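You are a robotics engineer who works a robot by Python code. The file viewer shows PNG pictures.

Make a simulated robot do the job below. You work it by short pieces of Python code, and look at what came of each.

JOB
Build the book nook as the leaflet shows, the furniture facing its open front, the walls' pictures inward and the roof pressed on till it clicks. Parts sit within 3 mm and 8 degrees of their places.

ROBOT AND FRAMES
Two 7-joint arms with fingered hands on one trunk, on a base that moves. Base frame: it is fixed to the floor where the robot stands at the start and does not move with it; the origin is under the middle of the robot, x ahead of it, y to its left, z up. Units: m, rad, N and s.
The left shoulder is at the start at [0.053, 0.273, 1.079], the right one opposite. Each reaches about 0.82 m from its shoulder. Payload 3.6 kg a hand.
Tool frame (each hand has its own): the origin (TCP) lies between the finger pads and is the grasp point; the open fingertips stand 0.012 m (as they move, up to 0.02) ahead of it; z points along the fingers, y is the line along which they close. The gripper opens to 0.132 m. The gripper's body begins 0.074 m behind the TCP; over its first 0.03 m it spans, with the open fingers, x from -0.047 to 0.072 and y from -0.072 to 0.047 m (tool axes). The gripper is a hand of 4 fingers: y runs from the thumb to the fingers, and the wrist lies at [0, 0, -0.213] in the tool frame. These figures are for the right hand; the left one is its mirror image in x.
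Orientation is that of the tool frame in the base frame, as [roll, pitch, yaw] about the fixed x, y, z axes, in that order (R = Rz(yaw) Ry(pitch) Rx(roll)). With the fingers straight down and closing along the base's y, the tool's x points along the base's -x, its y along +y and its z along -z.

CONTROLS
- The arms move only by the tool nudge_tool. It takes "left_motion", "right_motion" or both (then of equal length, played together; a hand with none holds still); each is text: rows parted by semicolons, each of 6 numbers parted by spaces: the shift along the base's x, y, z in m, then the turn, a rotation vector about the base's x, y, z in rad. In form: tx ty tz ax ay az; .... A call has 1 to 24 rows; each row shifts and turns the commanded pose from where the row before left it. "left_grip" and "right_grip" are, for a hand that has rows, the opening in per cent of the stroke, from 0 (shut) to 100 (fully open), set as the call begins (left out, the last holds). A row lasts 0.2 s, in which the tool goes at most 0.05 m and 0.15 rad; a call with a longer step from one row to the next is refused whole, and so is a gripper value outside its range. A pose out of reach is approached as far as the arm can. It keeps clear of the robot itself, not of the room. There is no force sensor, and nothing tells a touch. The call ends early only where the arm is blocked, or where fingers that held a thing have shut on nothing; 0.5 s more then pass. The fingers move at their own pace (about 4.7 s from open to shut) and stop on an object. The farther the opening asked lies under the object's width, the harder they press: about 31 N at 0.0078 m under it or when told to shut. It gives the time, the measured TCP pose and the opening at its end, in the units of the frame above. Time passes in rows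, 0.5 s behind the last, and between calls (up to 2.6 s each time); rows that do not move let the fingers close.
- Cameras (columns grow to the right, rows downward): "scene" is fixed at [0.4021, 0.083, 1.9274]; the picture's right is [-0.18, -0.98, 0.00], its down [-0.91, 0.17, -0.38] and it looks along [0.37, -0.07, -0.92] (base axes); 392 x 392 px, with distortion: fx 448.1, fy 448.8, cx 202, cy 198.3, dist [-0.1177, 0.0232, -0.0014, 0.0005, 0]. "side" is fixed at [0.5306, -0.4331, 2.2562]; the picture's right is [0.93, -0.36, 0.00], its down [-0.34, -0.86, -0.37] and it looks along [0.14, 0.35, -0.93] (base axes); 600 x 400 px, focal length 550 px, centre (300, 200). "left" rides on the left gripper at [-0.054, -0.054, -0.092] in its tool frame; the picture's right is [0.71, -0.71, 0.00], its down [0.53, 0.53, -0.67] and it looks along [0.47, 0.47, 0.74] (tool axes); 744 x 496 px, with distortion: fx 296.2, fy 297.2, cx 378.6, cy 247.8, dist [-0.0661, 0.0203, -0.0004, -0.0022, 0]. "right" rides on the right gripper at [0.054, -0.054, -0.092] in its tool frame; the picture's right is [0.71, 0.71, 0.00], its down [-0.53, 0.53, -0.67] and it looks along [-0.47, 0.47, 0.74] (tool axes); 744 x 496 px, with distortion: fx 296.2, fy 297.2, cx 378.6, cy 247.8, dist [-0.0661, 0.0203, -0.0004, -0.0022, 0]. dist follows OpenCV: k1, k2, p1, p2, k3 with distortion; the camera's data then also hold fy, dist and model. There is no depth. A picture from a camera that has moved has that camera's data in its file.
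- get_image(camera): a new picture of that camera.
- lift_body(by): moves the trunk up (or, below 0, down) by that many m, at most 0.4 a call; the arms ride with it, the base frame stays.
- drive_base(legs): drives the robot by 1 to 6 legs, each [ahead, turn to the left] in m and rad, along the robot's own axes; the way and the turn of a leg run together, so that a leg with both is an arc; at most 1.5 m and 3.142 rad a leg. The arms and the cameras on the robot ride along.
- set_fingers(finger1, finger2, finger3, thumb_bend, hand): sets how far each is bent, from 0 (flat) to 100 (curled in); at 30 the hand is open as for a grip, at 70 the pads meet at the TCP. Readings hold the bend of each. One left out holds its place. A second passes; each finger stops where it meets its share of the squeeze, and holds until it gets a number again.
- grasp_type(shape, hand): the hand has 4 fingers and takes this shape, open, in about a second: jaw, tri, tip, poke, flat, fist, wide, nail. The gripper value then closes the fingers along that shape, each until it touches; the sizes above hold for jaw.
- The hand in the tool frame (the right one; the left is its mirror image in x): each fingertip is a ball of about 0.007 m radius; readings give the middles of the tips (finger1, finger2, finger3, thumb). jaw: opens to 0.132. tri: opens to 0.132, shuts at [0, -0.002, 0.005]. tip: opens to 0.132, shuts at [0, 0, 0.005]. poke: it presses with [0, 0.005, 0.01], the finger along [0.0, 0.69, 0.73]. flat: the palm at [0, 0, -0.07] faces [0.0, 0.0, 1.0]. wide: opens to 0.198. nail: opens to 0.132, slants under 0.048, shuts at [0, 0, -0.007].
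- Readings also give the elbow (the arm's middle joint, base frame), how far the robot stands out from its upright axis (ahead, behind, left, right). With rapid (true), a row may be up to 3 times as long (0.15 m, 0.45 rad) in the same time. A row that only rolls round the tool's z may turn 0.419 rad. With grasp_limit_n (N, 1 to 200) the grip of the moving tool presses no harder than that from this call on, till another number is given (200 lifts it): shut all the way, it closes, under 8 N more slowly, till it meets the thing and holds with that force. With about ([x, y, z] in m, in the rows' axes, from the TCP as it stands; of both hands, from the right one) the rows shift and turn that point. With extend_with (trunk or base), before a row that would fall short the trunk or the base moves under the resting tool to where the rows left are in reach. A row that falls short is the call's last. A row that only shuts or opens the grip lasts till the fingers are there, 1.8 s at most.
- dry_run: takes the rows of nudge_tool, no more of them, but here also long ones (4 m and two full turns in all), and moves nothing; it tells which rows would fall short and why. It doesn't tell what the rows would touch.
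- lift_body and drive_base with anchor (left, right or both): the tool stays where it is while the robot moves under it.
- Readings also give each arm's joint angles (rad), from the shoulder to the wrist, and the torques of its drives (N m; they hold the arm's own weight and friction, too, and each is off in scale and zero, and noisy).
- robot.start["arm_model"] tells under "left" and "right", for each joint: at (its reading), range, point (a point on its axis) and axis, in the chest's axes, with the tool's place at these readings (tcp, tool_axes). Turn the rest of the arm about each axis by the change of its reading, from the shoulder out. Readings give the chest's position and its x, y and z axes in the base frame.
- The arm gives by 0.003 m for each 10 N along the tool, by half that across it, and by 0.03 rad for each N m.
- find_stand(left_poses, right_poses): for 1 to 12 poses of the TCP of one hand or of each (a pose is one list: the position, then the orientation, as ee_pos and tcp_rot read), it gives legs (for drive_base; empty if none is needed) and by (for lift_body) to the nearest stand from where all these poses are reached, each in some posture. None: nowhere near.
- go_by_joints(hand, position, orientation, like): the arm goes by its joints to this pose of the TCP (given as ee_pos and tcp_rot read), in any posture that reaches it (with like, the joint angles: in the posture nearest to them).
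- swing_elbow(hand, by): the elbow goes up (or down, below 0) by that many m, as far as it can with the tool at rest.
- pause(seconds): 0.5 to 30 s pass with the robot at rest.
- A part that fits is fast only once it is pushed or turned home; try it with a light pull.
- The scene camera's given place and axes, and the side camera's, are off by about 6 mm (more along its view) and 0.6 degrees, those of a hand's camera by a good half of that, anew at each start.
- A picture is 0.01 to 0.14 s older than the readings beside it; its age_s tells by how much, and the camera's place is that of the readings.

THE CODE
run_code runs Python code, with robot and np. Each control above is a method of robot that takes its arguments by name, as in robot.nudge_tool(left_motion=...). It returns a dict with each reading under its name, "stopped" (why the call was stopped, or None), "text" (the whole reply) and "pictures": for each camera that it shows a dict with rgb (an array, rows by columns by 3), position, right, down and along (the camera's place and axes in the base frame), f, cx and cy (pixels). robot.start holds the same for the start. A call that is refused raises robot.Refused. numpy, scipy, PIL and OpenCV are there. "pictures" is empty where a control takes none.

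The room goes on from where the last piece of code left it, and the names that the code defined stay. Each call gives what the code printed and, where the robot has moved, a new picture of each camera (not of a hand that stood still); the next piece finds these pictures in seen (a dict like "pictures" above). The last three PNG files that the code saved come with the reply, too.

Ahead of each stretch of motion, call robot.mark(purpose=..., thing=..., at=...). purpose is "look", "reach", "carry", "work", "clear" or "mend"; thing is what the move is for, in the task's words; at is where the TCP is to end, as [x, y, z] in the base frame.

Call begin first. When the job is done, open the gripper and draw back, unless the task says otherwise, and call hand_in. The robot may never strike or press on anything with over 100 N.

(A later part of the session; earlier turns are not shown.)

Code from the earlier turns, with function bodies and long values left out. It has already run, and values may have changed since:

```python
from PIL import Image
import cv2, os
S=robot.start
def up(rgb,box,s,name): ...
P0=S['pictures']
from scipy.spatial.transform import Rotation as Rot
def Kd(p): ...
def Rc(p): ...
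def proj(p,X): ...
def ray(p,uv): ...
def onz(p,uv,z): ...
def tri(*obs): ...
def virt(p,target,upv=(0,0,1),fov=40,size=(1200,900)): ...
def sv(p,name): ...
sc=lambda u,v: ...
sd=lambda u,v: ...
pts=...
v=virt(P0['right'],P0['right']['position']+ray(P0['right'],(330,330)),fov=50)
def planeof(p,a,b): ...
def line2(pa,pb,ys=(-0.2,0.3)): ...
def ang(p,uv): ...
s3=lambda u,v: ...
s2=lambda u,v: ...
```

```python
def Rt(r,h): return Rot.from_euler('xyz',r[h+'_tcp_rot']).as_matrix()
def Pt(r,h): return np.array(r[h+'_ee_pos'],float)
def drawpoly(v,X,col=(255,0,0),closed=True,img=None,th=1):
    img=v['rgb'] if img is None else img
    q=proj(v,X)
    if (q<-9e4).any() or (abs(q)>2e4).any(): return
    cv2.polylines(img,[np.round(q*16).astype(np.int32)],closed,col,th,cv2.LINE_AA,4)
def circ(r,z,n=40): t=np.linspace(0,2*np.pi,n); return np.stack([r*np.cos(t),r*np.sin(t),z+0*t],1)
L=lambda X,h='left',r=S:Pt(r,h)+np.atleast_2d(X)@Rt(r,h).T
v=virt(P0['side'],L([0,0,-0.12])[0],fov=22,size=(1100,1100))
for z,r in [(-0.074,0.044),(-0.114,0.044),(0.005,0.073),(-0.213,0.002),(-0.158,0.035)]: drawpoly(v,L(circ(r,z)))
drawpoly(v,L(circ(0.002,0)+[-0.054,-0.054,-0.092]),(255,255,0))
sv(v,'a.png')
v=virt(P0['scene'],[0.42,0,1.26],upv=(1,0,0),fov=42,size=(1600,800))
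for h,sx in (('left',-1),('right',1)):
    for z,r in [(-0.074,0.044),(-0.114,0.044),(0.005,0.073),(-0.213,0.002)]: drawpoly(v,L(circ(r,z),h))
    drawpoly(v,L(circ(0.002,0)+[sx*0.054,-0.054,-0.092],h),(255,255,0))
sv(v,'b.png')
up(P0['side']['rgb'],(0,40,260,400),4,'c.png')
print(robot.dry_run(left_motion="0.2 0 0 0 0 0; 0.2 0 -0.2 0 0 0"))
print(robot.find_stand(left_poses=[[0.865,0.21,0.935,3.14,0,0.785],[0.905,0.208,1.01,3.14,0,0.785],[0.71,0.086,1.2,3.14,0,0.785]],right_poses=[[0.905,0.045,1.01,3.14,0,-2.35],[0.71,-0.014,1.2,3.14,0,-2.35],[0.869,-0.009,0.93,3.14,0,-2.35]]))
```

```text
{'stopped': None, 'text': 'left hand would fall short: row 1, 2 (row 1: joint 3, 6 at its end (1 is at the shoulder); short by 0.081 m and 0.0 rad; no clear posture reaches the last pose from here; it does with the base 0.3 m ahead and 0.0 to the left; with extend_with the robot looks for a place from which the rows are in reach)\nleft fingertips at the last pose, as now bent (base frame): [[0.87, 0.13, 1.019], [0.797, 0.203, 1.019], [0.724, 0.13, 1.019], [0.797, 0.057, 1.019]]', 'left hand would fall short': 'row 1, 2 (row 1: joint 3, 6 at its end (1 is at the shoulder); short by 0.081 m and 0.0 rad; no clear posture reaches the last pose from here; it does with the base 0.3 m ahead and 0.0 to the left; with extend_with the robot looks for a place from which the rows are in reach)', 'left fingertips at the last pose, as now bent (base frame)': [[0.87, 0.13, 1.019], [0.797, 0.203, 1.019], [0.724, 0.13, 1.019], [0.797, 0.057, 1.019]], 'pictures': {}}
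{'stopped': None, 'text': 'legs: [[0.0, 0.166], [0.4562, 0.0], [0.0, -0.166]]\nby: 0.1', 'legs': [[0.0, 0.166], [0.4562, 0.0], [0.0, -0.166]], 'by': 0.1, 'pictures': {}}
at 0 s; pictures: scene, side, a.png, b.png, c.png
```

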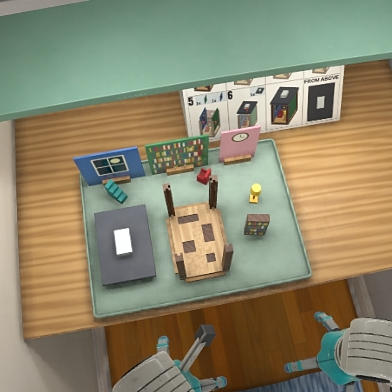

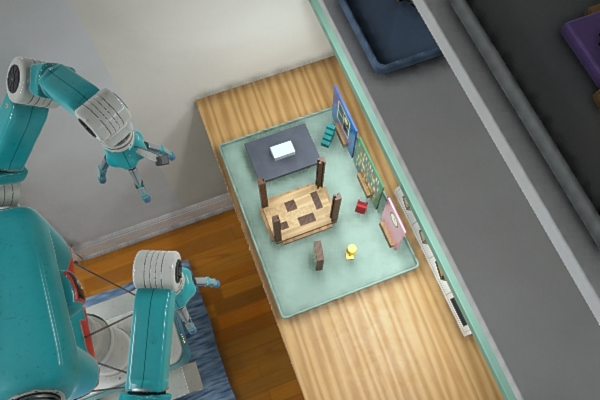

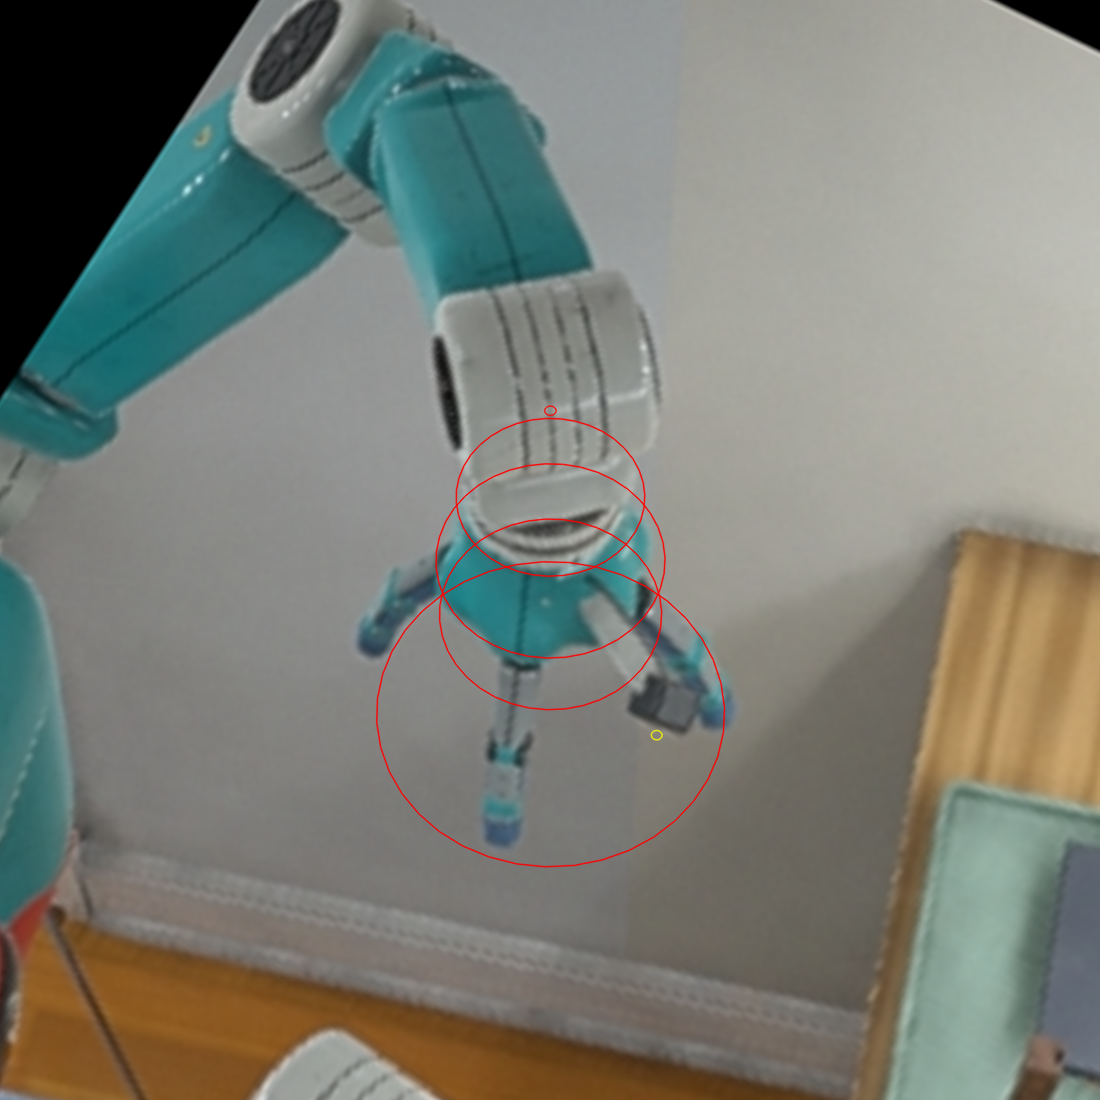

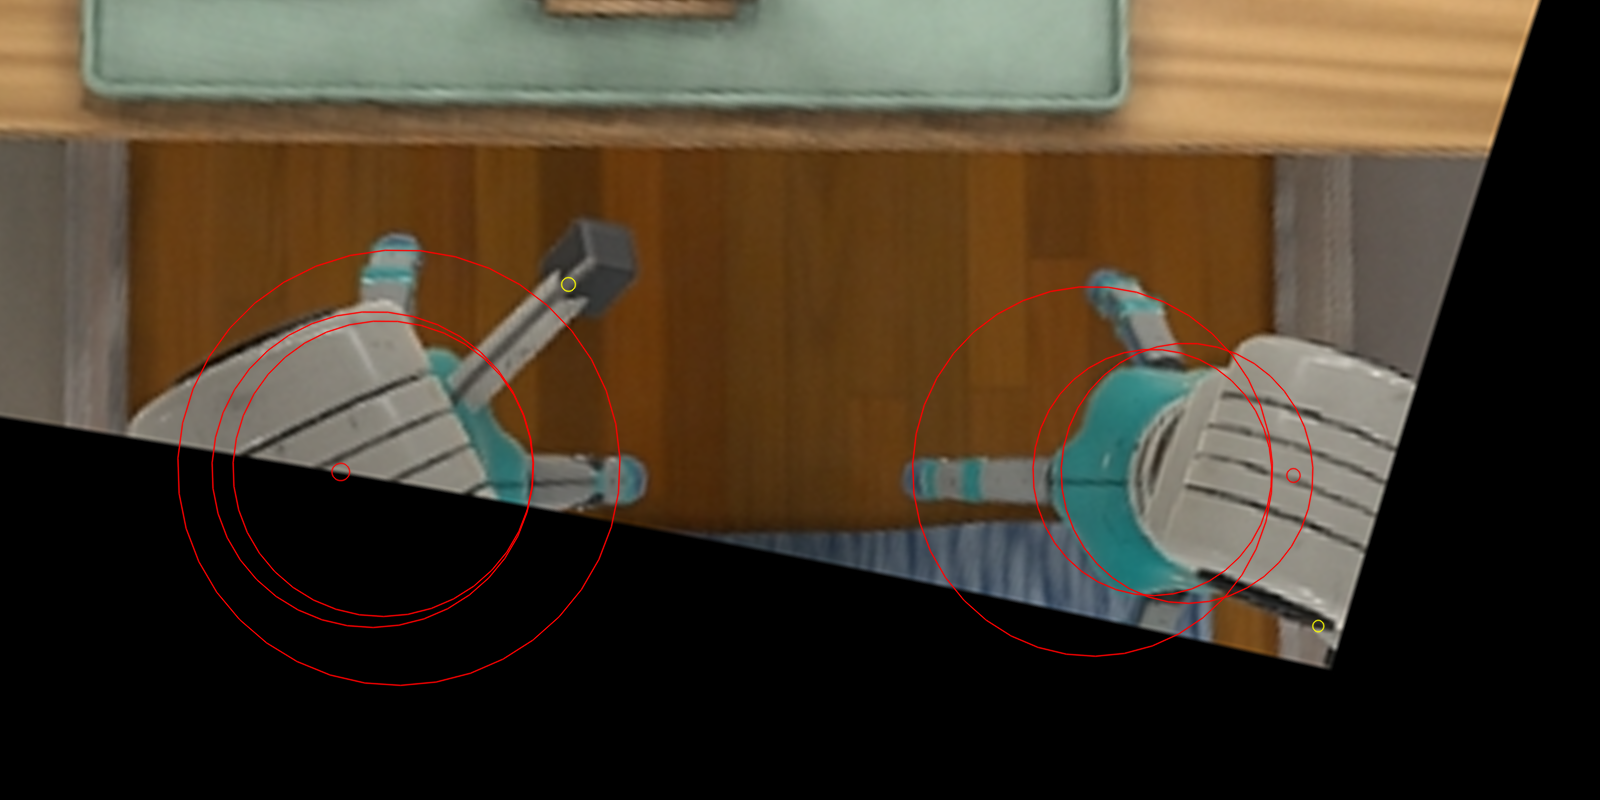

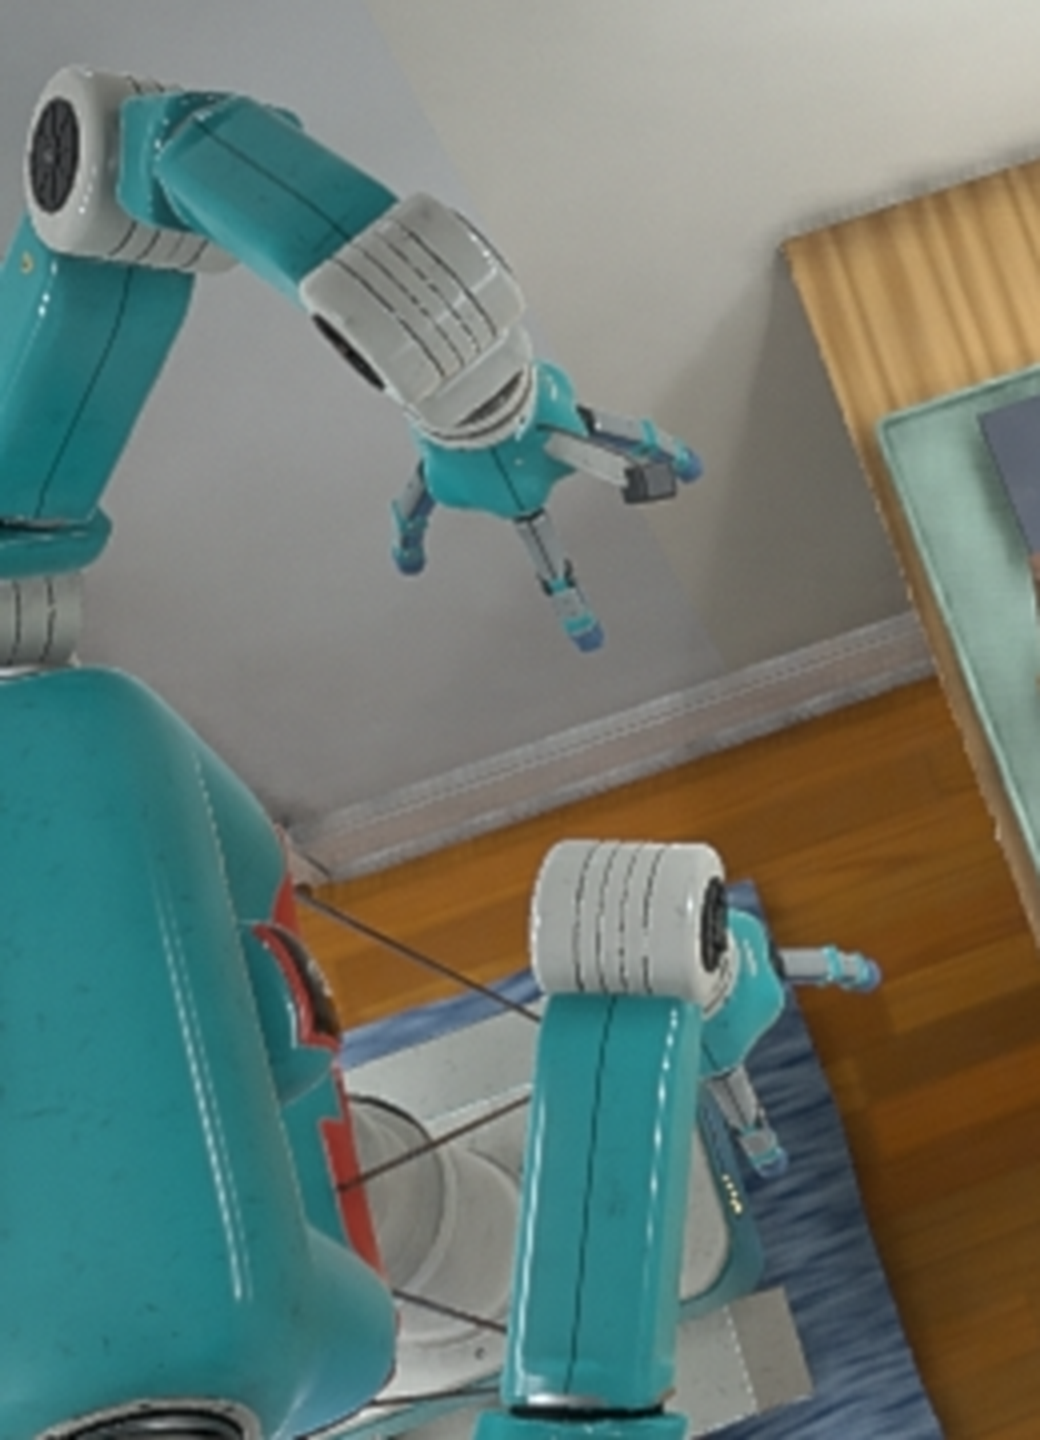

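```python
def ortho(p,c,half,z,res=0.0002):
    # picture up = +x, picture left = +y
    hx,hy=(half,half) if np.isscalar(half) else half
    nx,ny=int(2*hx/res),int(2*hy/res)
    j,i=np.meshgrid(np.arange(ny),np.arange(nx))
    X=np.stack([c[0]+hx-i.ravel()*res,c[1]+hy-j.ravel()*res,np.full(i.size,z)],1)
    m=proj(p,X).astype(np.float32).reshape(nx,ny,2)
    img=cv2.remap(p['rgb'],m[...,0],m[...,1],cv2.INTER_CUBIC)
    st=0.01
    for x in np.arange(np.ceil((c[0]-hx)/st)*st,c[0]+hx,st):
        r=int(round((c[0]+hx-x)/res)); cv2.line(img,(0,r),(10,r),(255,0,0),1); cv2.putText(img,'%d'%round(x*1000),(12,r+4),0,0.4,(255,0,0))
    for y in np.arange(np.ceil((c[1]-hy)/st)*st,c[1]+hy,st):
        r=int(round((c[1]+hy-y)/res)); cv2.line(img,(r,0),(r,10),(255,0,0),1); cv2.putText(img,'%d'%round(y*1000),(r-12,24),0,0.4,(255,0,0))
    return img
def avg(cam,n=8):
    ps=[robot.get_image(camera=cam) for _ in range(n)]
    p=dict(ps[-1]['pictures'][cam]); p['rgb']=np.mean([q['pictures'][cam]['rgb'].astype(float) for q in ps],0).round().astype(np.uint8)
    return p,ps
A0={}
for c in ('scene','side','right'):
    A0[c],ps=avg(c,6); print(ps[-1]['text'][:300], np.std([q['pictures'][c]['rgb'].astype(float) for q in ps],0).mean(),ps[0]['pictures'][c]['position'],ps[-1]['pictures'][c]['position'])
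sv(np.vstack([np.hstack([ortho(A0[c],cc,0.05,z) for cc,z in (((0.869,-0.009),0.925),((0.864,0.21),0.93),((0.79,-0.117),0.91))]) for c in ('scene','side')]),'a.png')
sv(np.hstack([ortho(A0[c],(0.711,0.036),(0.11,0.08),0.925) for c in ('scene','side')]),'b.png')
```

```text
taken 0.672241865303033 [0.4021 0.083  1.9274] [0.4021 0.083  1.9274]
taken 0.6631072428421292 [ 0.5306 -0.4331  2.2562] [ 0.5306 -0.4331  2.2562]
taken 3.9605899027331244 [ 0.3437 -0.1895  1.2214] [ 0.3437 -0.1895  1.2214]
at 0 s; pictures: a.png, b.png
```

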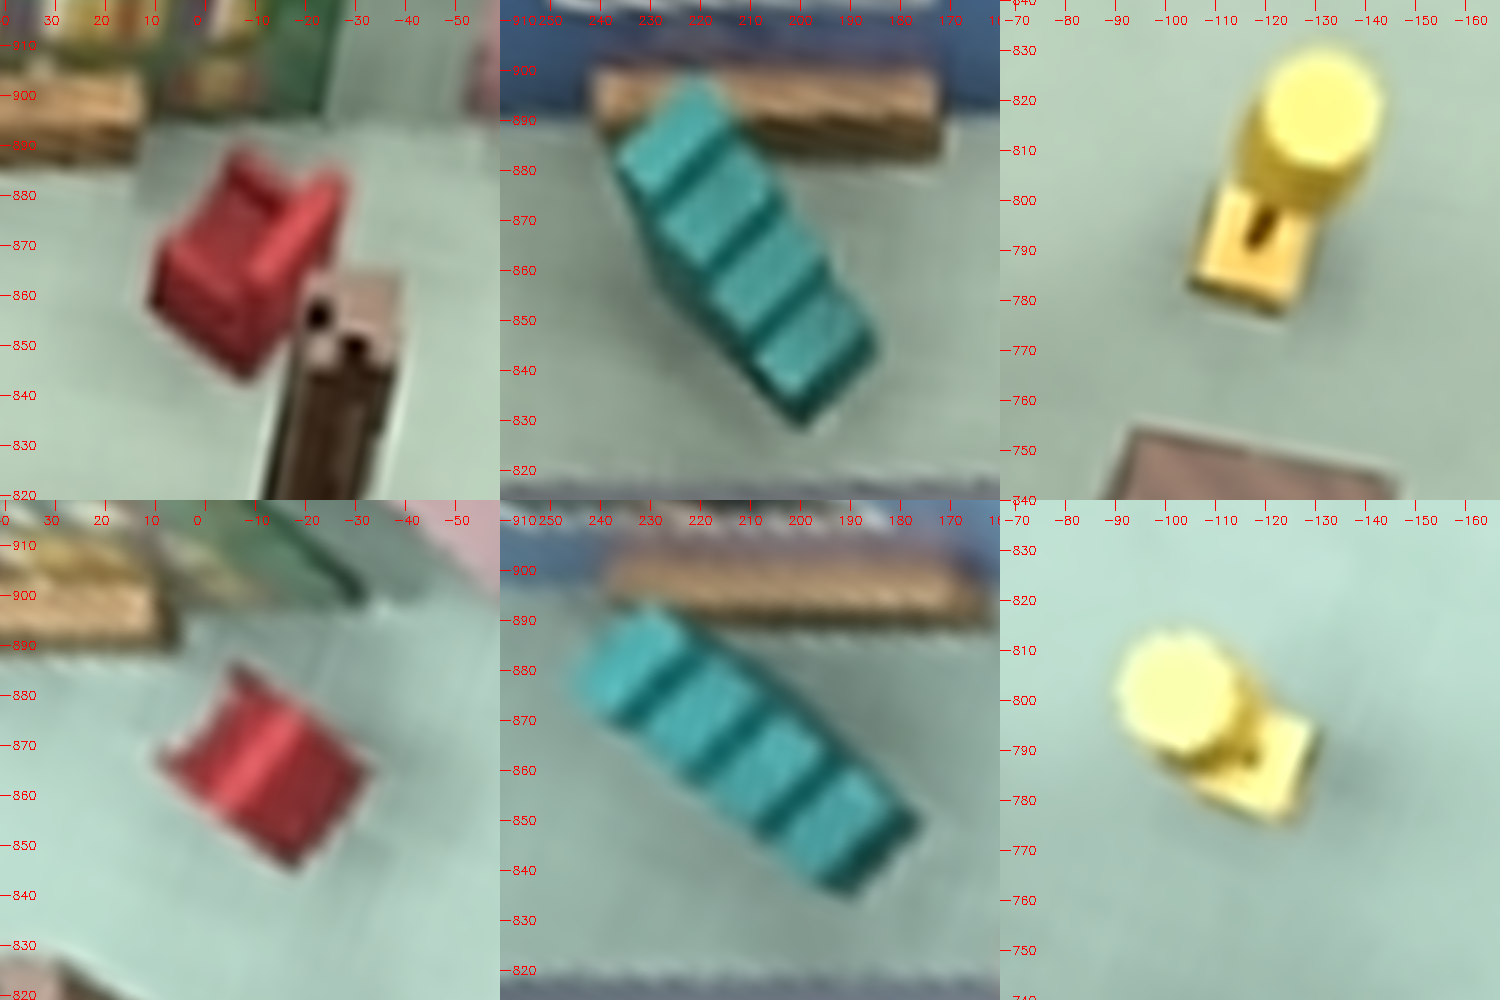

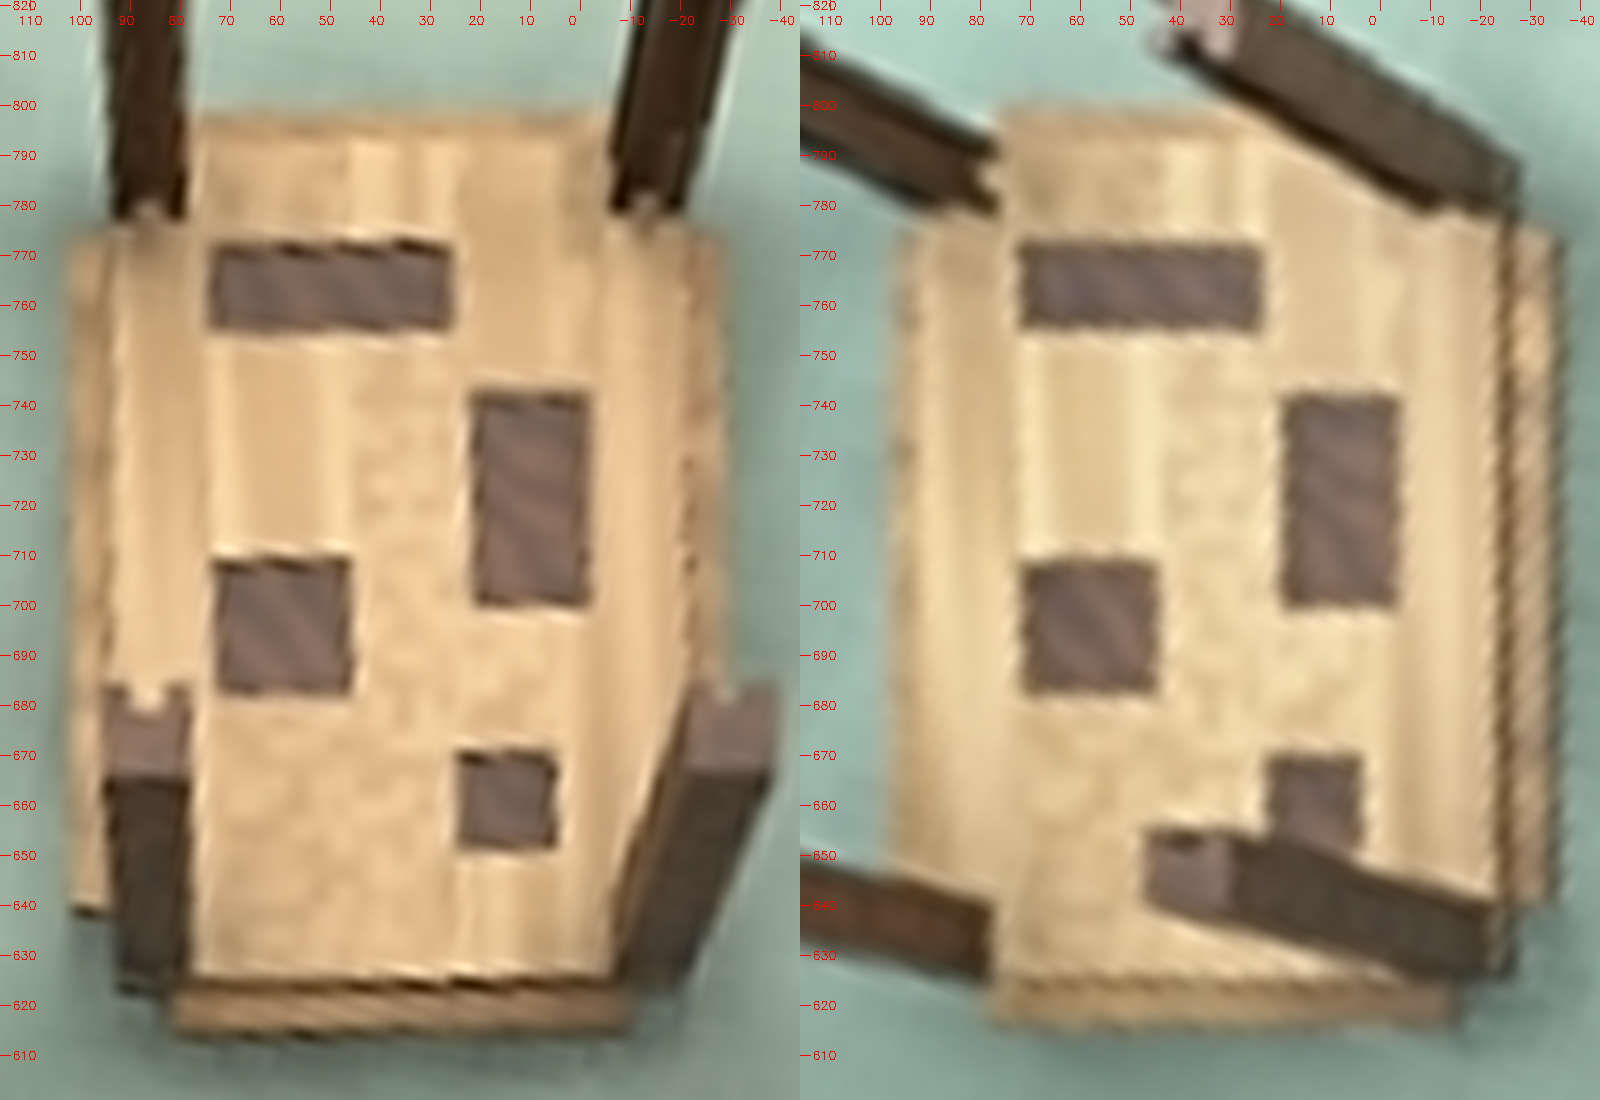

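```python
AM=S['arm_model']
def fk(h,q):
    m=AM[h]; R=np.eye(3); t=np.zeros(3); P=[];A=[]
    for i in range(7):
        p=np.array(m['point'][i]); a=np.array(m['axis'][i]); a=a/np.linalg.norm(a)
        P.append(R@p+t); A.append(R@a)
        Ri=cv2.Rodrigues(a*(q[i]-m['at'][i]))[0]
        t=t+R@(p-Ri@p); R=R@Ri
    return R@np.array(m['tcp'])+t, R@np.array(m['tool_axes']).T, np.array(P), np.array(A)
def rz(d): return Rot.from_euler('z',d,degrees=True).as_matrix()
R0=np.diag([-1.,1,-1])
def ori(h,thc,tilt=0,tdir=180):
    # thc: heading of the camera from the tool axis; the wrist leans by tilt toward heading tdir
    psi=thc+(45 if h=='left' else 135)
    ax=rz(tdir)@np.array([0,1.,0])
    return Rot.from_rotvec(ax*np.radians(tilt)).as_matrix()@rz(psi)@R0
def ik(h,p,R,q0,C,CR,it=60):
    q=np.array(q0,float); pl=CR.T@(p-C); Rl=CR.T@R
    for k in range(it):
        x,Rx,P,A=fk(h,q)
        e=np.r_[pl-x,cv2.Rodrigues(Rl@Rx.T)[0].ravel()*0.3]
        if np.linalg.norm(e)<1e-4: return q
        J=np.vstack([np.cross(A,x-P).T,A.T*0.3])
        dq=J.T@np.linalg.solve(J@J.T+1e-4*np.eye(6),e)
        q+=dq*min(1,0.4/abs(dq).max())
    return None
def sweep(h,p,R,C,CR,q0=None):
    rg=np.array(AM[h]['range']); q=ik(h,p,R,AM[h]['at'] if q0 is None else q0,C,CR)
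    out=[]
    if q is None: return out
    for sg in (1,-1):
        qq=q.copy(); nprev=None
        for k in range(35):
            x,Rx,P,A=fk(h,qq); J=np.vstack([np.cross(A,x-P).T,A.T]); n=np.linalg.svd(J)[2][-1]
            if nprev is None: n*=sg*np.sign(n[2])
            elif n@nprev<0: n=-n
            nprev=n; qw=(qq+np.pi)%(2*np.pi)-np.pi
            mg=np.minimum(qw-rg[:,0],rg[:,1]-qw).min()
            if mg>0.02: out.append((qw,C+CR@P[3],mg))
            qq=ik(h,p,R,qq+0.12*n,C,CR)
            if qq is None: break
    return out
C0=np.array(S['chest position']); CR0=np.array(S['chest axes']).T
for h in ('left','right'):
    x,Rx,P,A=fk(h,S[h+'_joint angles']); print(C0+CR0@x,C0+CR0@P[3])
keys=[('left','stairs pick',(0.862,0.21,0.93),180,12,180),('left','stairs put',(0.722,0.009,0.947),137,12,137),
('left','blue pick',(0.905,0.208,1.02),180,0,0),('left','blue over',(0.711,0.086,1.2),270,0,0),('left','blue in',(0.711,0.086,1.04),270,0,0),
('left','blue pick2',(0.905,0.208,1.02),90,0,0),('left','blue over2',(0.711,0.086,1.2),180,0,0),('left','blue in2',(0.711,0.086,1.04),180,0,0),
('left','roof pick',(0.73,0.207,0.94),135,0,0),('left','roof put',(0.711,0.036,1.1),135,0,0),
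('right','book pick',(0.709,-0.1,0.99),-147,0,0),('right','book put',(0.764,0.049,1.01),-135,0,0),
('right','chair pick',(0.865,-0.01,0.925),-170,15,180),('right','chair put',(0.697,0.06,0.94),-45,15,-55),
('right','lamp pick',(0.79,-0.117,0.97),-150,0,0),('right','lamp put',(0.66,0.015,0.99),-135,0,0),
('right','pink pick',(0.905,-0.1,1.02),180,0,0),('right','pink over',(0.787,0.036,1.2),180,0,0),
('right','green pick',(0.905,0.045,1.02),180,0,0),('right','green over',(0.711,-0.014,1.2),90,0,0),
('right','green pick2',(0.905,0.045,1.02),-90,0,0),('right','green over2',(0.711,-0.014,1.2),180,0,0),
('left','green pick',(0.905,0.045,1.02),180,0,0),('left','green over',(0.711,-0.014,1.2),90,0,0),
('right','blue pick',(0.905,0.208,1.02),180,0,0),('right','blue over',(0.711,0.086,1.2),-90,0,0),]
def evalstand(bx,by,hd,lift):
    print('stand',bx,by,hd,lift)
    C=np.array([bx,by,lift])+rz(hd)@C0; CR=rz(hd)@CR0
    for h,n,p,thc,t,td in keys:
        o=sweep(h,np.array(p),ori(h,thc,t,td),C,CR)
        if not o: print('  ',h,n,'NONE'); continue
        lo=min(o,key=lambda a:a[1][2]); hi=max(o,key=lambda a:a[1][2]); w=max(o,key=lambda a:abs(a[1][1])); b=max(o,key=lambda a:a[2])
        print('  ',h,n,'low',lo[1].round(2),'high',hi[1].round(2),'wide',w[1].round(2),'best',b[0].round(2))
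evalstand(0.35,0,0,0.2)
```

```text
[0.3982 0.1283 1.2251] [0.2663 0.3449 1.2985]
[ 0.3965 -0.1367  1.132 ] [ 0.2657 -0.3872  1.2815]
stand 0.35 0 0 0.2
   left stairs pick low [0.56 0.19 1.  ] high [0.7  0.32 1.38] wide [0.66 0.45 1.18] best [ 1.81  0.8  -2.16  1.72 -1.61  0.7  -2.63]
   left stairs put low [0.6  0.27 1.01] high [0.62 0.1  1.43] wide [0.7  0.33 1.16] best [ 2.12  0.31 -2.17  1.94 -1.69  0.51 -2.61]
   left blue pick low [0.69 0.33 1.39] high [0.69 0.3  1.41] wide [0.69 0.33 1.39] best [ 2.09  0.6  -2.46  1.35 -0.59  0.86  2.86]
   left blue over low [0.71 0.35 1.29] high [0.51 0.22 1.57] wide [0.68 0.37 1.39] best [ 2.39  0.86 -1.83  1.96 -0.85  1.21 -1.05]
   left blue in low [0.69 0.35 1.15] high [0.59 0.16 1.51] wide [0.7  0.38 1.26] best [ 2.22  0.64 -2.07  2.06 -1.16  0.8  -0.86]
   left blue pick2 low [0.68 0.37 1.14] high [0.69 0.3  1.4 ] wide [0.69 0.4  1.25] best [ 1.75  0.81 -1.79  1.36 -1.24  1.2   1.59]
   left blue over2 low [0.71 0.35 1.3 ] high [0.51 0.22 1.57] wide [0.68 0.37 1.4 ] best [ 2.12  0.88 -1.49  1.96 -1.04  1.42 -2.47]
   left blue in2 low [0.69 0.35 1.15] high [0.59 0.16 1.51] wide [0.7  0.38 1.26] best [ 2.22  0.64 -2.07  2.06 -1.16  0.8  -2.43]
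   left roof pick low [0.59 0.44 1.06] high [0.68 0.31 1.42] wide [0.64 0.48 1.19] best [ 0.82  0.84 -0.86  2.09 -2.01  1.76  2.79]
   left roof put low [0.64 0.26 1.48] high [0.55 0.15 1.53] wide [0.64 0.26 1.48] best [ 2.57  0.43 -2.24  1.93 -0.54  0.71  2.67]
   right book pick low [ 0.67 -0.37  1.12] high [ 0.63 -0.17  1.47] wide [ 0.7  -0.39  1.21] best [ 1.77  0.73 -1.74  2.08 -1.56  1.12 -2.84]
   right book put low [ 0.68 -0.21  1.12] high [ 0.61 -0.09  1.43] wide [ 0.69 -0.22  1.15] best [ 2.3   0.1  -2.23  1.45 -0.54  0.76  2.67]
   right chair pick low [ 0.67 -0.26  1.1 ] high [ 0.67 -0.13  1.36] wide [ 0.7  -0.28  1.16] best [ 1.79  0.29 -1.96  1.37 -1.57  0.89 -2.61]
   right chair put low [ 0.6  -0.21  1.02] high [ 0.62 -0.08  1.4 ] wide [ 0.7  -0.27  1.16] best [ 1.55  0.33 -1.56  1.65 -1.54  1.07  1.58]
   right lamp pick low [ 0.66 -0.35  1.08] high [ 0.67 -0.22  1.43] wide [ 0.66 -0.35  1.08] best [ 2.19  0.42 -2.43  1.76 -0.77  0.54  2.83]
   right lamp put low [ 0.68 -0.26  1.11] high [ 0.57 -0.08  1.46] wide [ 0.71 -0.27  1.18] best [ 2.55  0.02 -2.29  1.9  -0.34  0.38  2.7 ]
   right pink pick low [ 0.71 -0.32  1.21] high [ 0.69 -0.21  1.39] wide [ 0.72 -0.32  1.25] best [ 2.13  0.31 -2.49  1.18 -0.37  0.9   2.91]
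   right pink over low [ 0.71 -0.22  1.31] high [ 0.56 -0.12  1.5 ] wide [ 0.7  -0.24  1.39] best [ 2.06  0.41 -1.41  1.32 -1.14  1.57 -2.6 ]
   right green pick low [ 0.67 -0.11  1.3 ] high [ 0.67 -0.11  1.3 ] wide [ 0.67 -0.11  1.3 ] best [ 2.   -0.11 -2.55  0.54 -0.18  1.22  2.98]
   right green over low [ 0.72 -0.28  1.31] high [ 0.52 -0.18  1.56] wide [ 0.69 -0.3   1.41] best [ 2.29  0.64 -1.65  1.78 -0.9   1.29 -0.93]
   right green pick2 low [ 0.66 -0.1   1.2 ] high [ 0.68 -0.12  1.3 ] wide [ 0.7  -0.15  1.25] best [ 1.77  0.02 -1.59  0.55 -1.27  1.42  1.63]
   right green over2 low [ 0.72 -0.28  1.3 ] high [ 0.51 -0.16  1.56] wide [ 0.69 -0.3   1.4 ] best [ 2.15  0.64 -1.48  1.78 -1.03  1.42 -2.41]
   left green pick low [0.72 0.26 1.21] high [0.69 0.18 1.37] wide [0.72 0.27 1.25] best [ 2.12  0.17 -2.5   1.04 -0.29  0.97  2.93]
   left green over low [0.72 0.25 1.3 ] high [0.52 0.16 1.55] wide [0.69 0.27 1.4 ] best [ 2.29  0.57 -1.63  1.7  -0.9   1.31  2.23]
   right blue pick NONE
   right blue over low [ 0.7  -0.18  1.31] high [ 0.54 -0.12  1.52] wide [ 0.69 -0.2   1.4 ] best [ 2.33  0.33 -1.63  1.43 -0.85  1.34  2.21]
at 0 s; pictures: none, as the robot has not moved
```

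```python
A0['left'],_=avg('left',6)
v1=virt(A0['left'],(0.1,0.03,0.8),fov=90,size=(1100,1100)); sv(v1,'a.png')
v2=virt(A0['side'],(0.1,-0.03,0.9),upv=(1,0,0),fov=36,size=(1100,1100)); sv(v2,'b.png')
s4=lambda u,v:((u+.5)/4-.5,40+(v+.5)/4-.5)
for a in [(280,828),(338,1048),(335,1075),(383,1300),(395,1330)]:
    print(a,[onz(A0['side'],s4(*a),z)[:2] for z in (0.7,0.9,1.0,1.1)])
print(tri((A0['side'],s4(295,985)),(A0['left'],(607,153))))
for a in [(760,1260),(805,1375)]:print([onz(A0['side'],s4(*a),z)[:2] for z in (0,0.1,0.2)])
```

```text
(280, 828) [array([0.0705, 0.256 ]), array([0.1297, 0.1674]), array([0.1592, 0.1232]), array([0.1888, 0.0789])]
(338, 1048) [array([0.0732, 0.0803]), array([0.132 , 0.0143]), array([ 0.1613, -0.0187]), array([ 0.1907, -0.0517])]
(335, 1075) [array([0.0668, 0.0622]), array([ 0.1264, -0.0015]), array([ 0.1562, -0.0333]), array([ 0.186 , -0.0651])]
(383, 1300) [array([ 0.0624, -0.1003]), array([ 0.1225, -0.1431]), array([ 0.1526, -0.1645]), array([ 0.1827, -0.1858])]
(395, 1330) [array([ 0.0653, -0.1224]), array([ 0.1251, -0.1624]), array([ 0.155 , -0.1823]), array([ 0.1849, -0.2023])]
(array([0.1689, 0.0035, 1.0198]), [9.37, 19.29])
[array([ 0.2096, -0.0496]), array([ 0.2238, -0.0666]), array([ 0.238 , -0.0836])]
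[array([ 0.2184, -0.1697]), array([ 0.2323, -0.1813]), array([ 0.2461, -0.193 ])]
at 0 s; pictures: a.png, b.png
```

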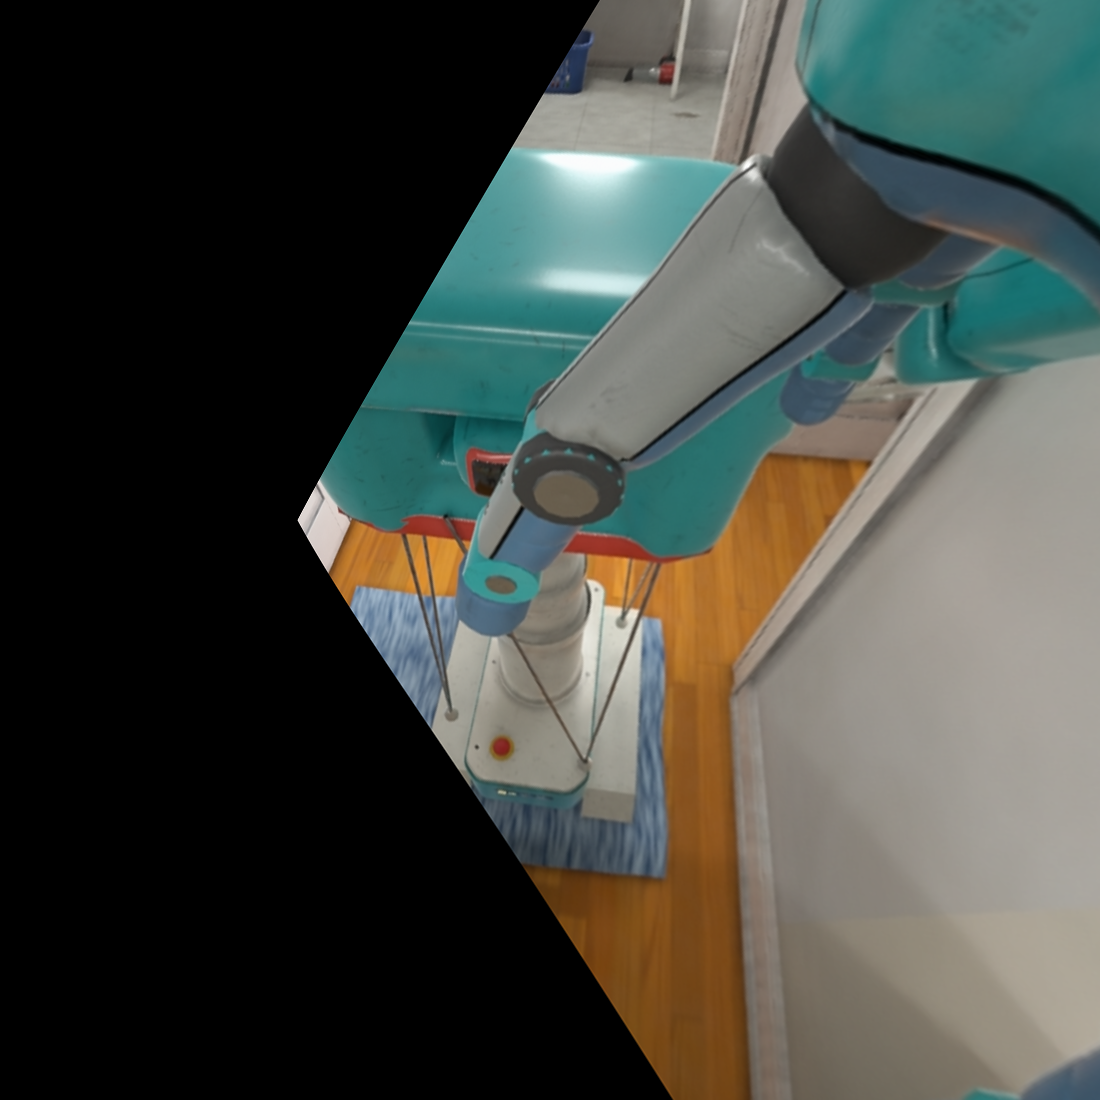

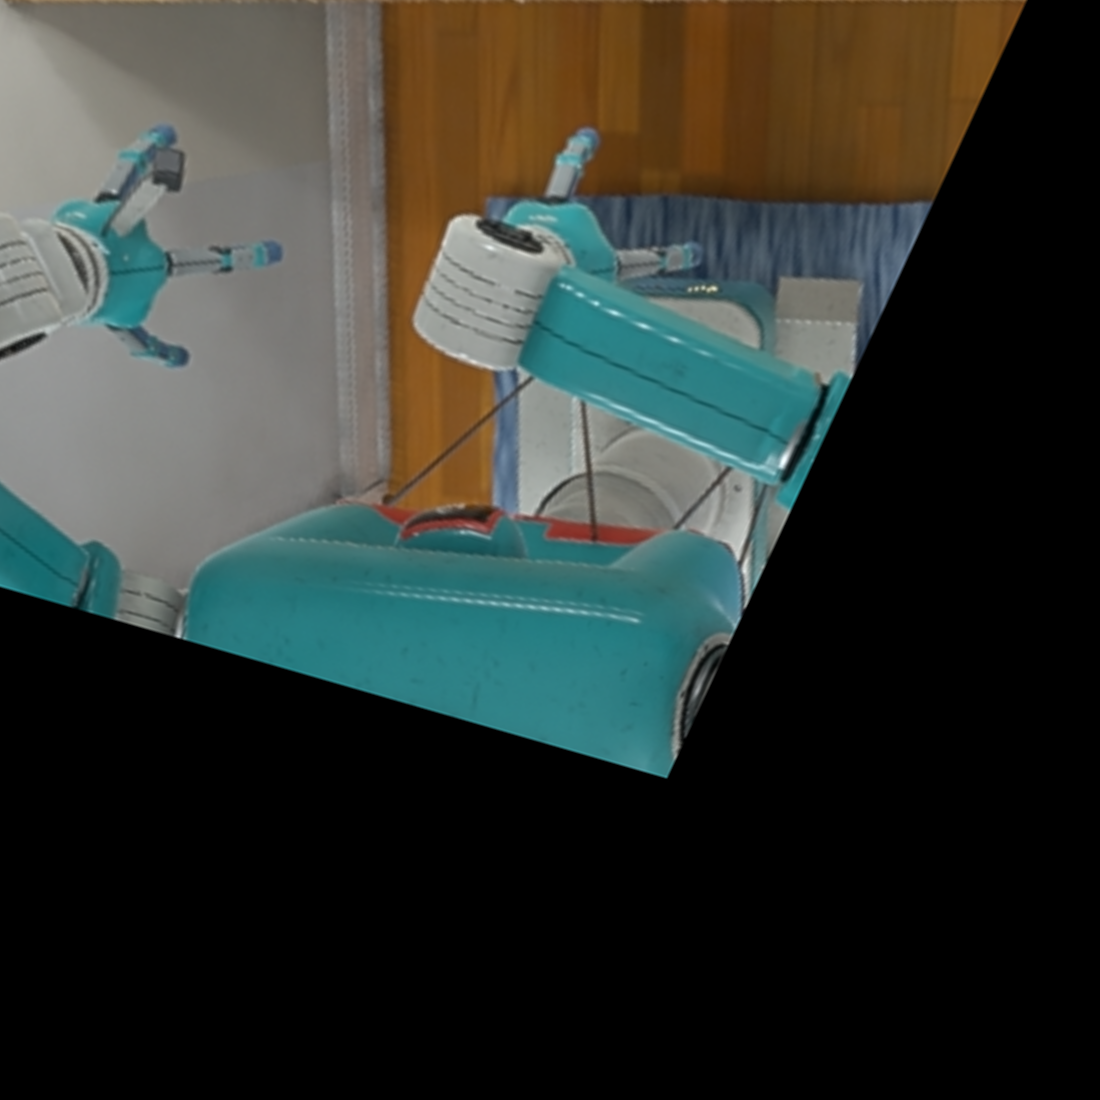

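```python
def toolcam(p,r,h):
    R=Rt(r,h); t=Pt(r,h); q=dict(p); q['position']=R.T@(p['position']-t)
    for k in ('right','down','along'): q[k]=R.T@p[k]
    return q
def onplane(p,uv,n,d):
    v=ray(p,uv); o=np.array(p['position']); n=np.array(n,float); return o+v*(d-n@o)/(n@v)
tc=toolcam(P0['right'],S,'right'); print(tc['position'],Rc(tc))
tl=toolcam(P0['left'],S,'left'); print(tl['position'],Rc(tl))
for a in [(383,340),(400,187)]: print('f1',onplane(tc,s2(*a),(0,1,0),-0.009))
for a in [(1152,343),(1122,193)]: print('th',onplane(tc,s2(*a),(1,0,0),0.008))
print(proj(tc,S['right_fingertips'])*2)
def planeview(p,o,ex,ey,w,h,res=0.0002):
    j,i=np.meshgrid(np.arange(int(w/res)),np.arange(int(h/res)))
    X=np.array(o)+j.reshape(-1,1)*res*np.array(ex)+i.reshape(-1,1)*res*np.array(ey)
    m=proj(p,X).astype(np.float32).reshape(*j.shape,2)
    return cv2.remap(p['rgb'],m[...,0],m[...,1],cv2.INTER_CUBIC)
img=planeview(tc,(-0.11,0,-0.1),(1,0,0),(0,0,1),0.22,0.13)
for k in range(0,1100,50): cv2.line(img,(k,0),(k,650),(255,0,0) if k==550 else (255,255,255),1)
for k in range(0,650,50): cv2.line(img,(0,k),(1100,k),(255,0,0) if k==500 else (255,255,255),1)
sv(img,'a.png')
evalstand(0.36,-0.07,5,0.15)
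```

```text
[ 0.0526 -0.0552 -0.0924] [[ 0.705   0.7092  0.0033]
 [-0.5261  0.5261 -0.6682]
 [-0.4756  0.4694  0.744 ]]
[-0.0551 -0.0538 -0.0913] [[ 0.7074 -0.7068  0.0003]
 [ 0.526   0.5262 -0.6682]
 [ 0.4721  0.4728  0.744 ]]
f1 [ 0.3312 -0.009  -0.4172]
f1 [ 0.1674 -0.009  -0.2923]
th [ 0.008  -0.2979 -0.3664]
th [ 0.008  -0.168  -0.2847]
[[1098.3496  199.0266]
 [ 955.5067  604.2215]
 [ 578.118   608.808 ]
 [ 440.1214  194.0283]]
stand 0.36 -0.07 5 0.15
   left stairs pick low [0.59 0.32 1.  ] high [0.66 0.33 1.35] wide [0.62 0.42 1.18] best [ 1.74  0.98 -1.92  1.74 -1.58  0.9  -2.9 ]
   left stairs put low [0.63 0.28 1.01] high [0.6  0.09 1.43] wide [0.69 0.32 1.21] best [ 2.27  0.45 -2.24  2.1  -1.57  0.42 -2.82]
   left blue pick low [0.67 0.34 1.13] high [0.66 0.27 1.38] wide [0.66 0.35 1.3 ] best [ 2.09  0.73 -2.31  1.3  -0.73  1.04  2.78]
   left blue over low [0.66 0.35 1.3 ] high [0.48 0.22 1.53] wide [0.63 0.36 1.37] best [ 2.36  1.01 -1.71  1.94 -0.85  1.41 -1.19]
   left blue in low [0.66 0.35 1.14] high [0.57 0.18 1.49] wide [0.66 0.37 1.25] best [ 2.36  0.79 -2.15  2.13 -1.01  0.83 -1.13]
   left blue pick2 low [0.67 0.34 1.14] high [0.66 0.27 1.37] wide [0.66 0.37 1.23] best [ 1.84  0.86 -1.83  1.31 -1.14  1.27  1.4 ]
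   left blue over2 low [0.66 0.35 1.3 ] high [0.49 0.23 1.53] wide [0.63 0.36 1.36] best [ 2.07  1.   -1.33  1.94 -1.    1.61 -2.61]
   left blue in2 low [0.67 0.35 1.15] high [0.59 0.23 1.47] wide [0.66 0.37 1.24] best [ 1.56  0.87 -1.19  2.13 -1.46  1.59 -2.43]
   left roof pick low [0.56 0.42 1.05] high [0.63 0.33 1.39] wide [0.58 0.46 1.17] best [ 0.97  1.04 -0.9   2.12 -1.8   1.68  2.68]
   left roof put low [0.64 0.31 1.39] high [0.52 0.13 1.51] wide [0.64 0.31 1.39] best [ 2.56  0.67 -2.15  2.   -0.68  0.89  2.64]
   right book pick low [ 0.73 -0.37  1.1 ] high [ 0.6  -0.19  1.46] wide [ 0.75 -0.39  1.21] best [ 1.59  0.64 -1.35  2.06 -1.57  1.48 -2.68]
   right book put low [ 0.7  -0.21  1.34] high [ 0.61 -0.13  1.39] wide [ 0.7  -0.21  1.34] best [ 2.42  0.03 -2.25  1.34 -0.33  0.88  2.65]
   right chair pick low [ 0.69 -0.26  1.05] high [ 0.67 -0.16  1.34] wide [ 0.74 -0.29  1.14] best [ 1.81  0.29 -1.79  1.36 -1.58  1.08 -2.54]
   right chair put low [ 0.65 -0.23  1.01] high [ 0.61 -0.12  1.37] wide [ 0.74 -0.27  1.14] best [ 1.71  0.26 -1.56  1.59 -1.4   1.05  1.68]
   right lamp pick low [ 0.74 -0.39  1.12] high [ 0.67 -0.23  1.42] wide [ 0.75 -0.4   1.19] best [ 2.36  0.38 -2.42  1.8  -0.56  0.58  2.84]
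   right lamp put low [ 0.72 -0.25  1.1 ] high [ 0.57 -0.13  1.43] wide [ 0.74 -0.26  1.21] best [ 2.69 -0.   -2.24  1.79 -0.11  0.56  2.66]
   right pink pick low [ 0.74 -0.32  1.14] high [ 0.7  -0.24  1.38] wide [ 0.76 -0.35  1.23] best [ 1.62  0.52 -1.27  1.24 -1.54  1.58 -2.8 ]
   right pink over low [ 0.72 -0.22  1.31] high [ 0.62 -0.2   1.44] wide [ 0.7  -0.24  1.37] best [ 2.24  0.31 -1.53  1.09 -0.94  1.6  -2.63]
   right green pick NONE
   right green over low [ 0.74 -0.28  1.29] high [ 0.53 -0.22  1.51] wide [ 0.69 -0.3   1.41] best [ 2.39  0.55 -1.62  1.59 -0.79  1.39 -0.88]
   right green pick2 low [ 0.68 -0.14  1.23] high [ 0.68 -0.14  1.23] wide [ 0.68 -0.14  1.23] best [ 1.86 -0.14 -1.57  0.22 -1.21  1.55  1.59]
   right green over2 low [ 0.74 -0.28  1.3 ] high [ 0.56 -0.24  1.51] wide [ 0.7 -0.3  1.4] best [ 2.36  0.55 -1.58  1.59 -0.82  1.42 -2.43]
   left green pick low [0.68 0.18 1.35] high [0.67 0.15 1.36] wide [0.68 0.18 1.35] best [ 2.19  0.31 -2.4   1.13 -0.41  1.03  2.88]
   left green over low [0.7  0.25 1.29] high [0.49 0.14 1.52] wide [0.66 0.27 1.38] best [ 2.38  0.71 -1.64  1.75 -0.81  1.38  2.07]
   right blue pick NONE
   right blue over low [ 0.7  -0.18  1.3 ] high [ 0.55 -0.15  1.46] wide [ 0.67 -0.2   1.39] best [ 2.45  0.2  -1.67  1.14 -0.69  1.46  2.17]
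at 0 s; pictures: a.png
```

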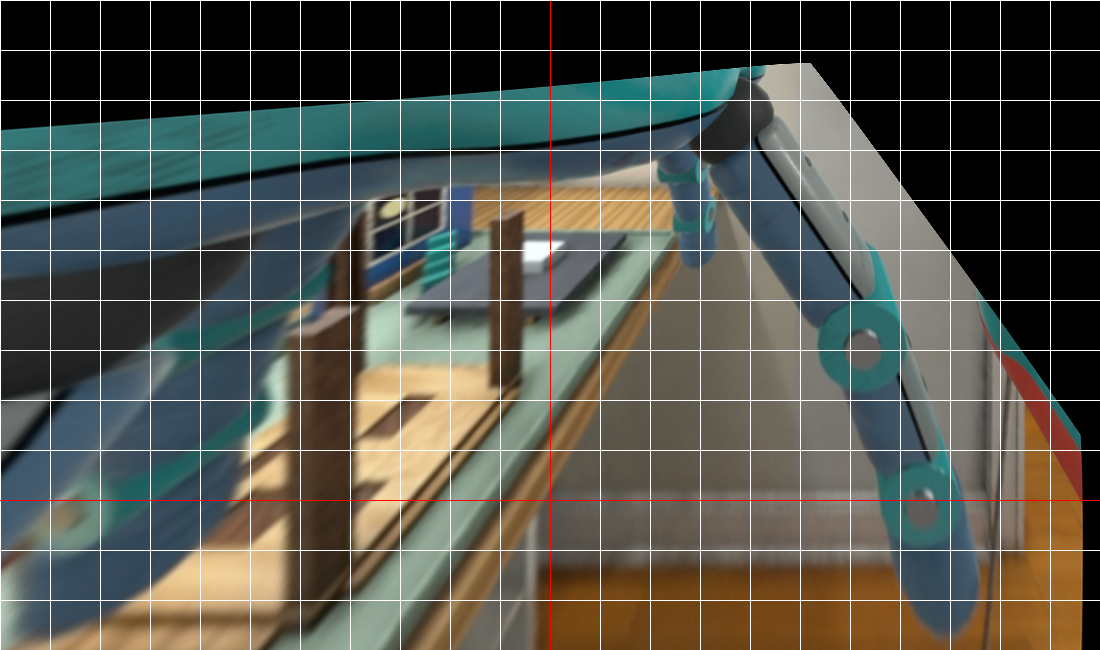

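```python
tc=toolcam(A0['right'],S,'right'); tc['position']=np.array([0.0544,-0.0544,-0.092])
tl=toolcam(A0['left'],S,'left'); tl['position']=np.array([-0.0544,-0.0544,-0.092])
ims=[]
for c,sx in ((tc,1),(tl,-1)):
    for o,ex in (((0,-0.008,-0.1),(sx,0,0)),((sx*0.008,0,-0.1),(0,-1,0))):
        img=planeview(c,o,ex,(0,0,1),0.09,0.13)
        for k in range(0,450,50): cv2.line(img,(k,0),(k,650),(255,0,0) if k==0 else (255,255,255),1)
        for k in range(0,650,50): cv2.line(img,(0,k),(1100,k),(255,0,0) if k==500 else (255,255,255),1)
        ims.append(img)
sv(np.hstack(ims),'a.png')
up(A0['right']['rgb'],(100,30,670,460),3,'b.png')
print(robot.get_image(camera='left').keys())
```

```text
dict_keys(['stopped', 'text', 'taken', 'pictures'])
at 0 s; pictures: a.png, b.png
```

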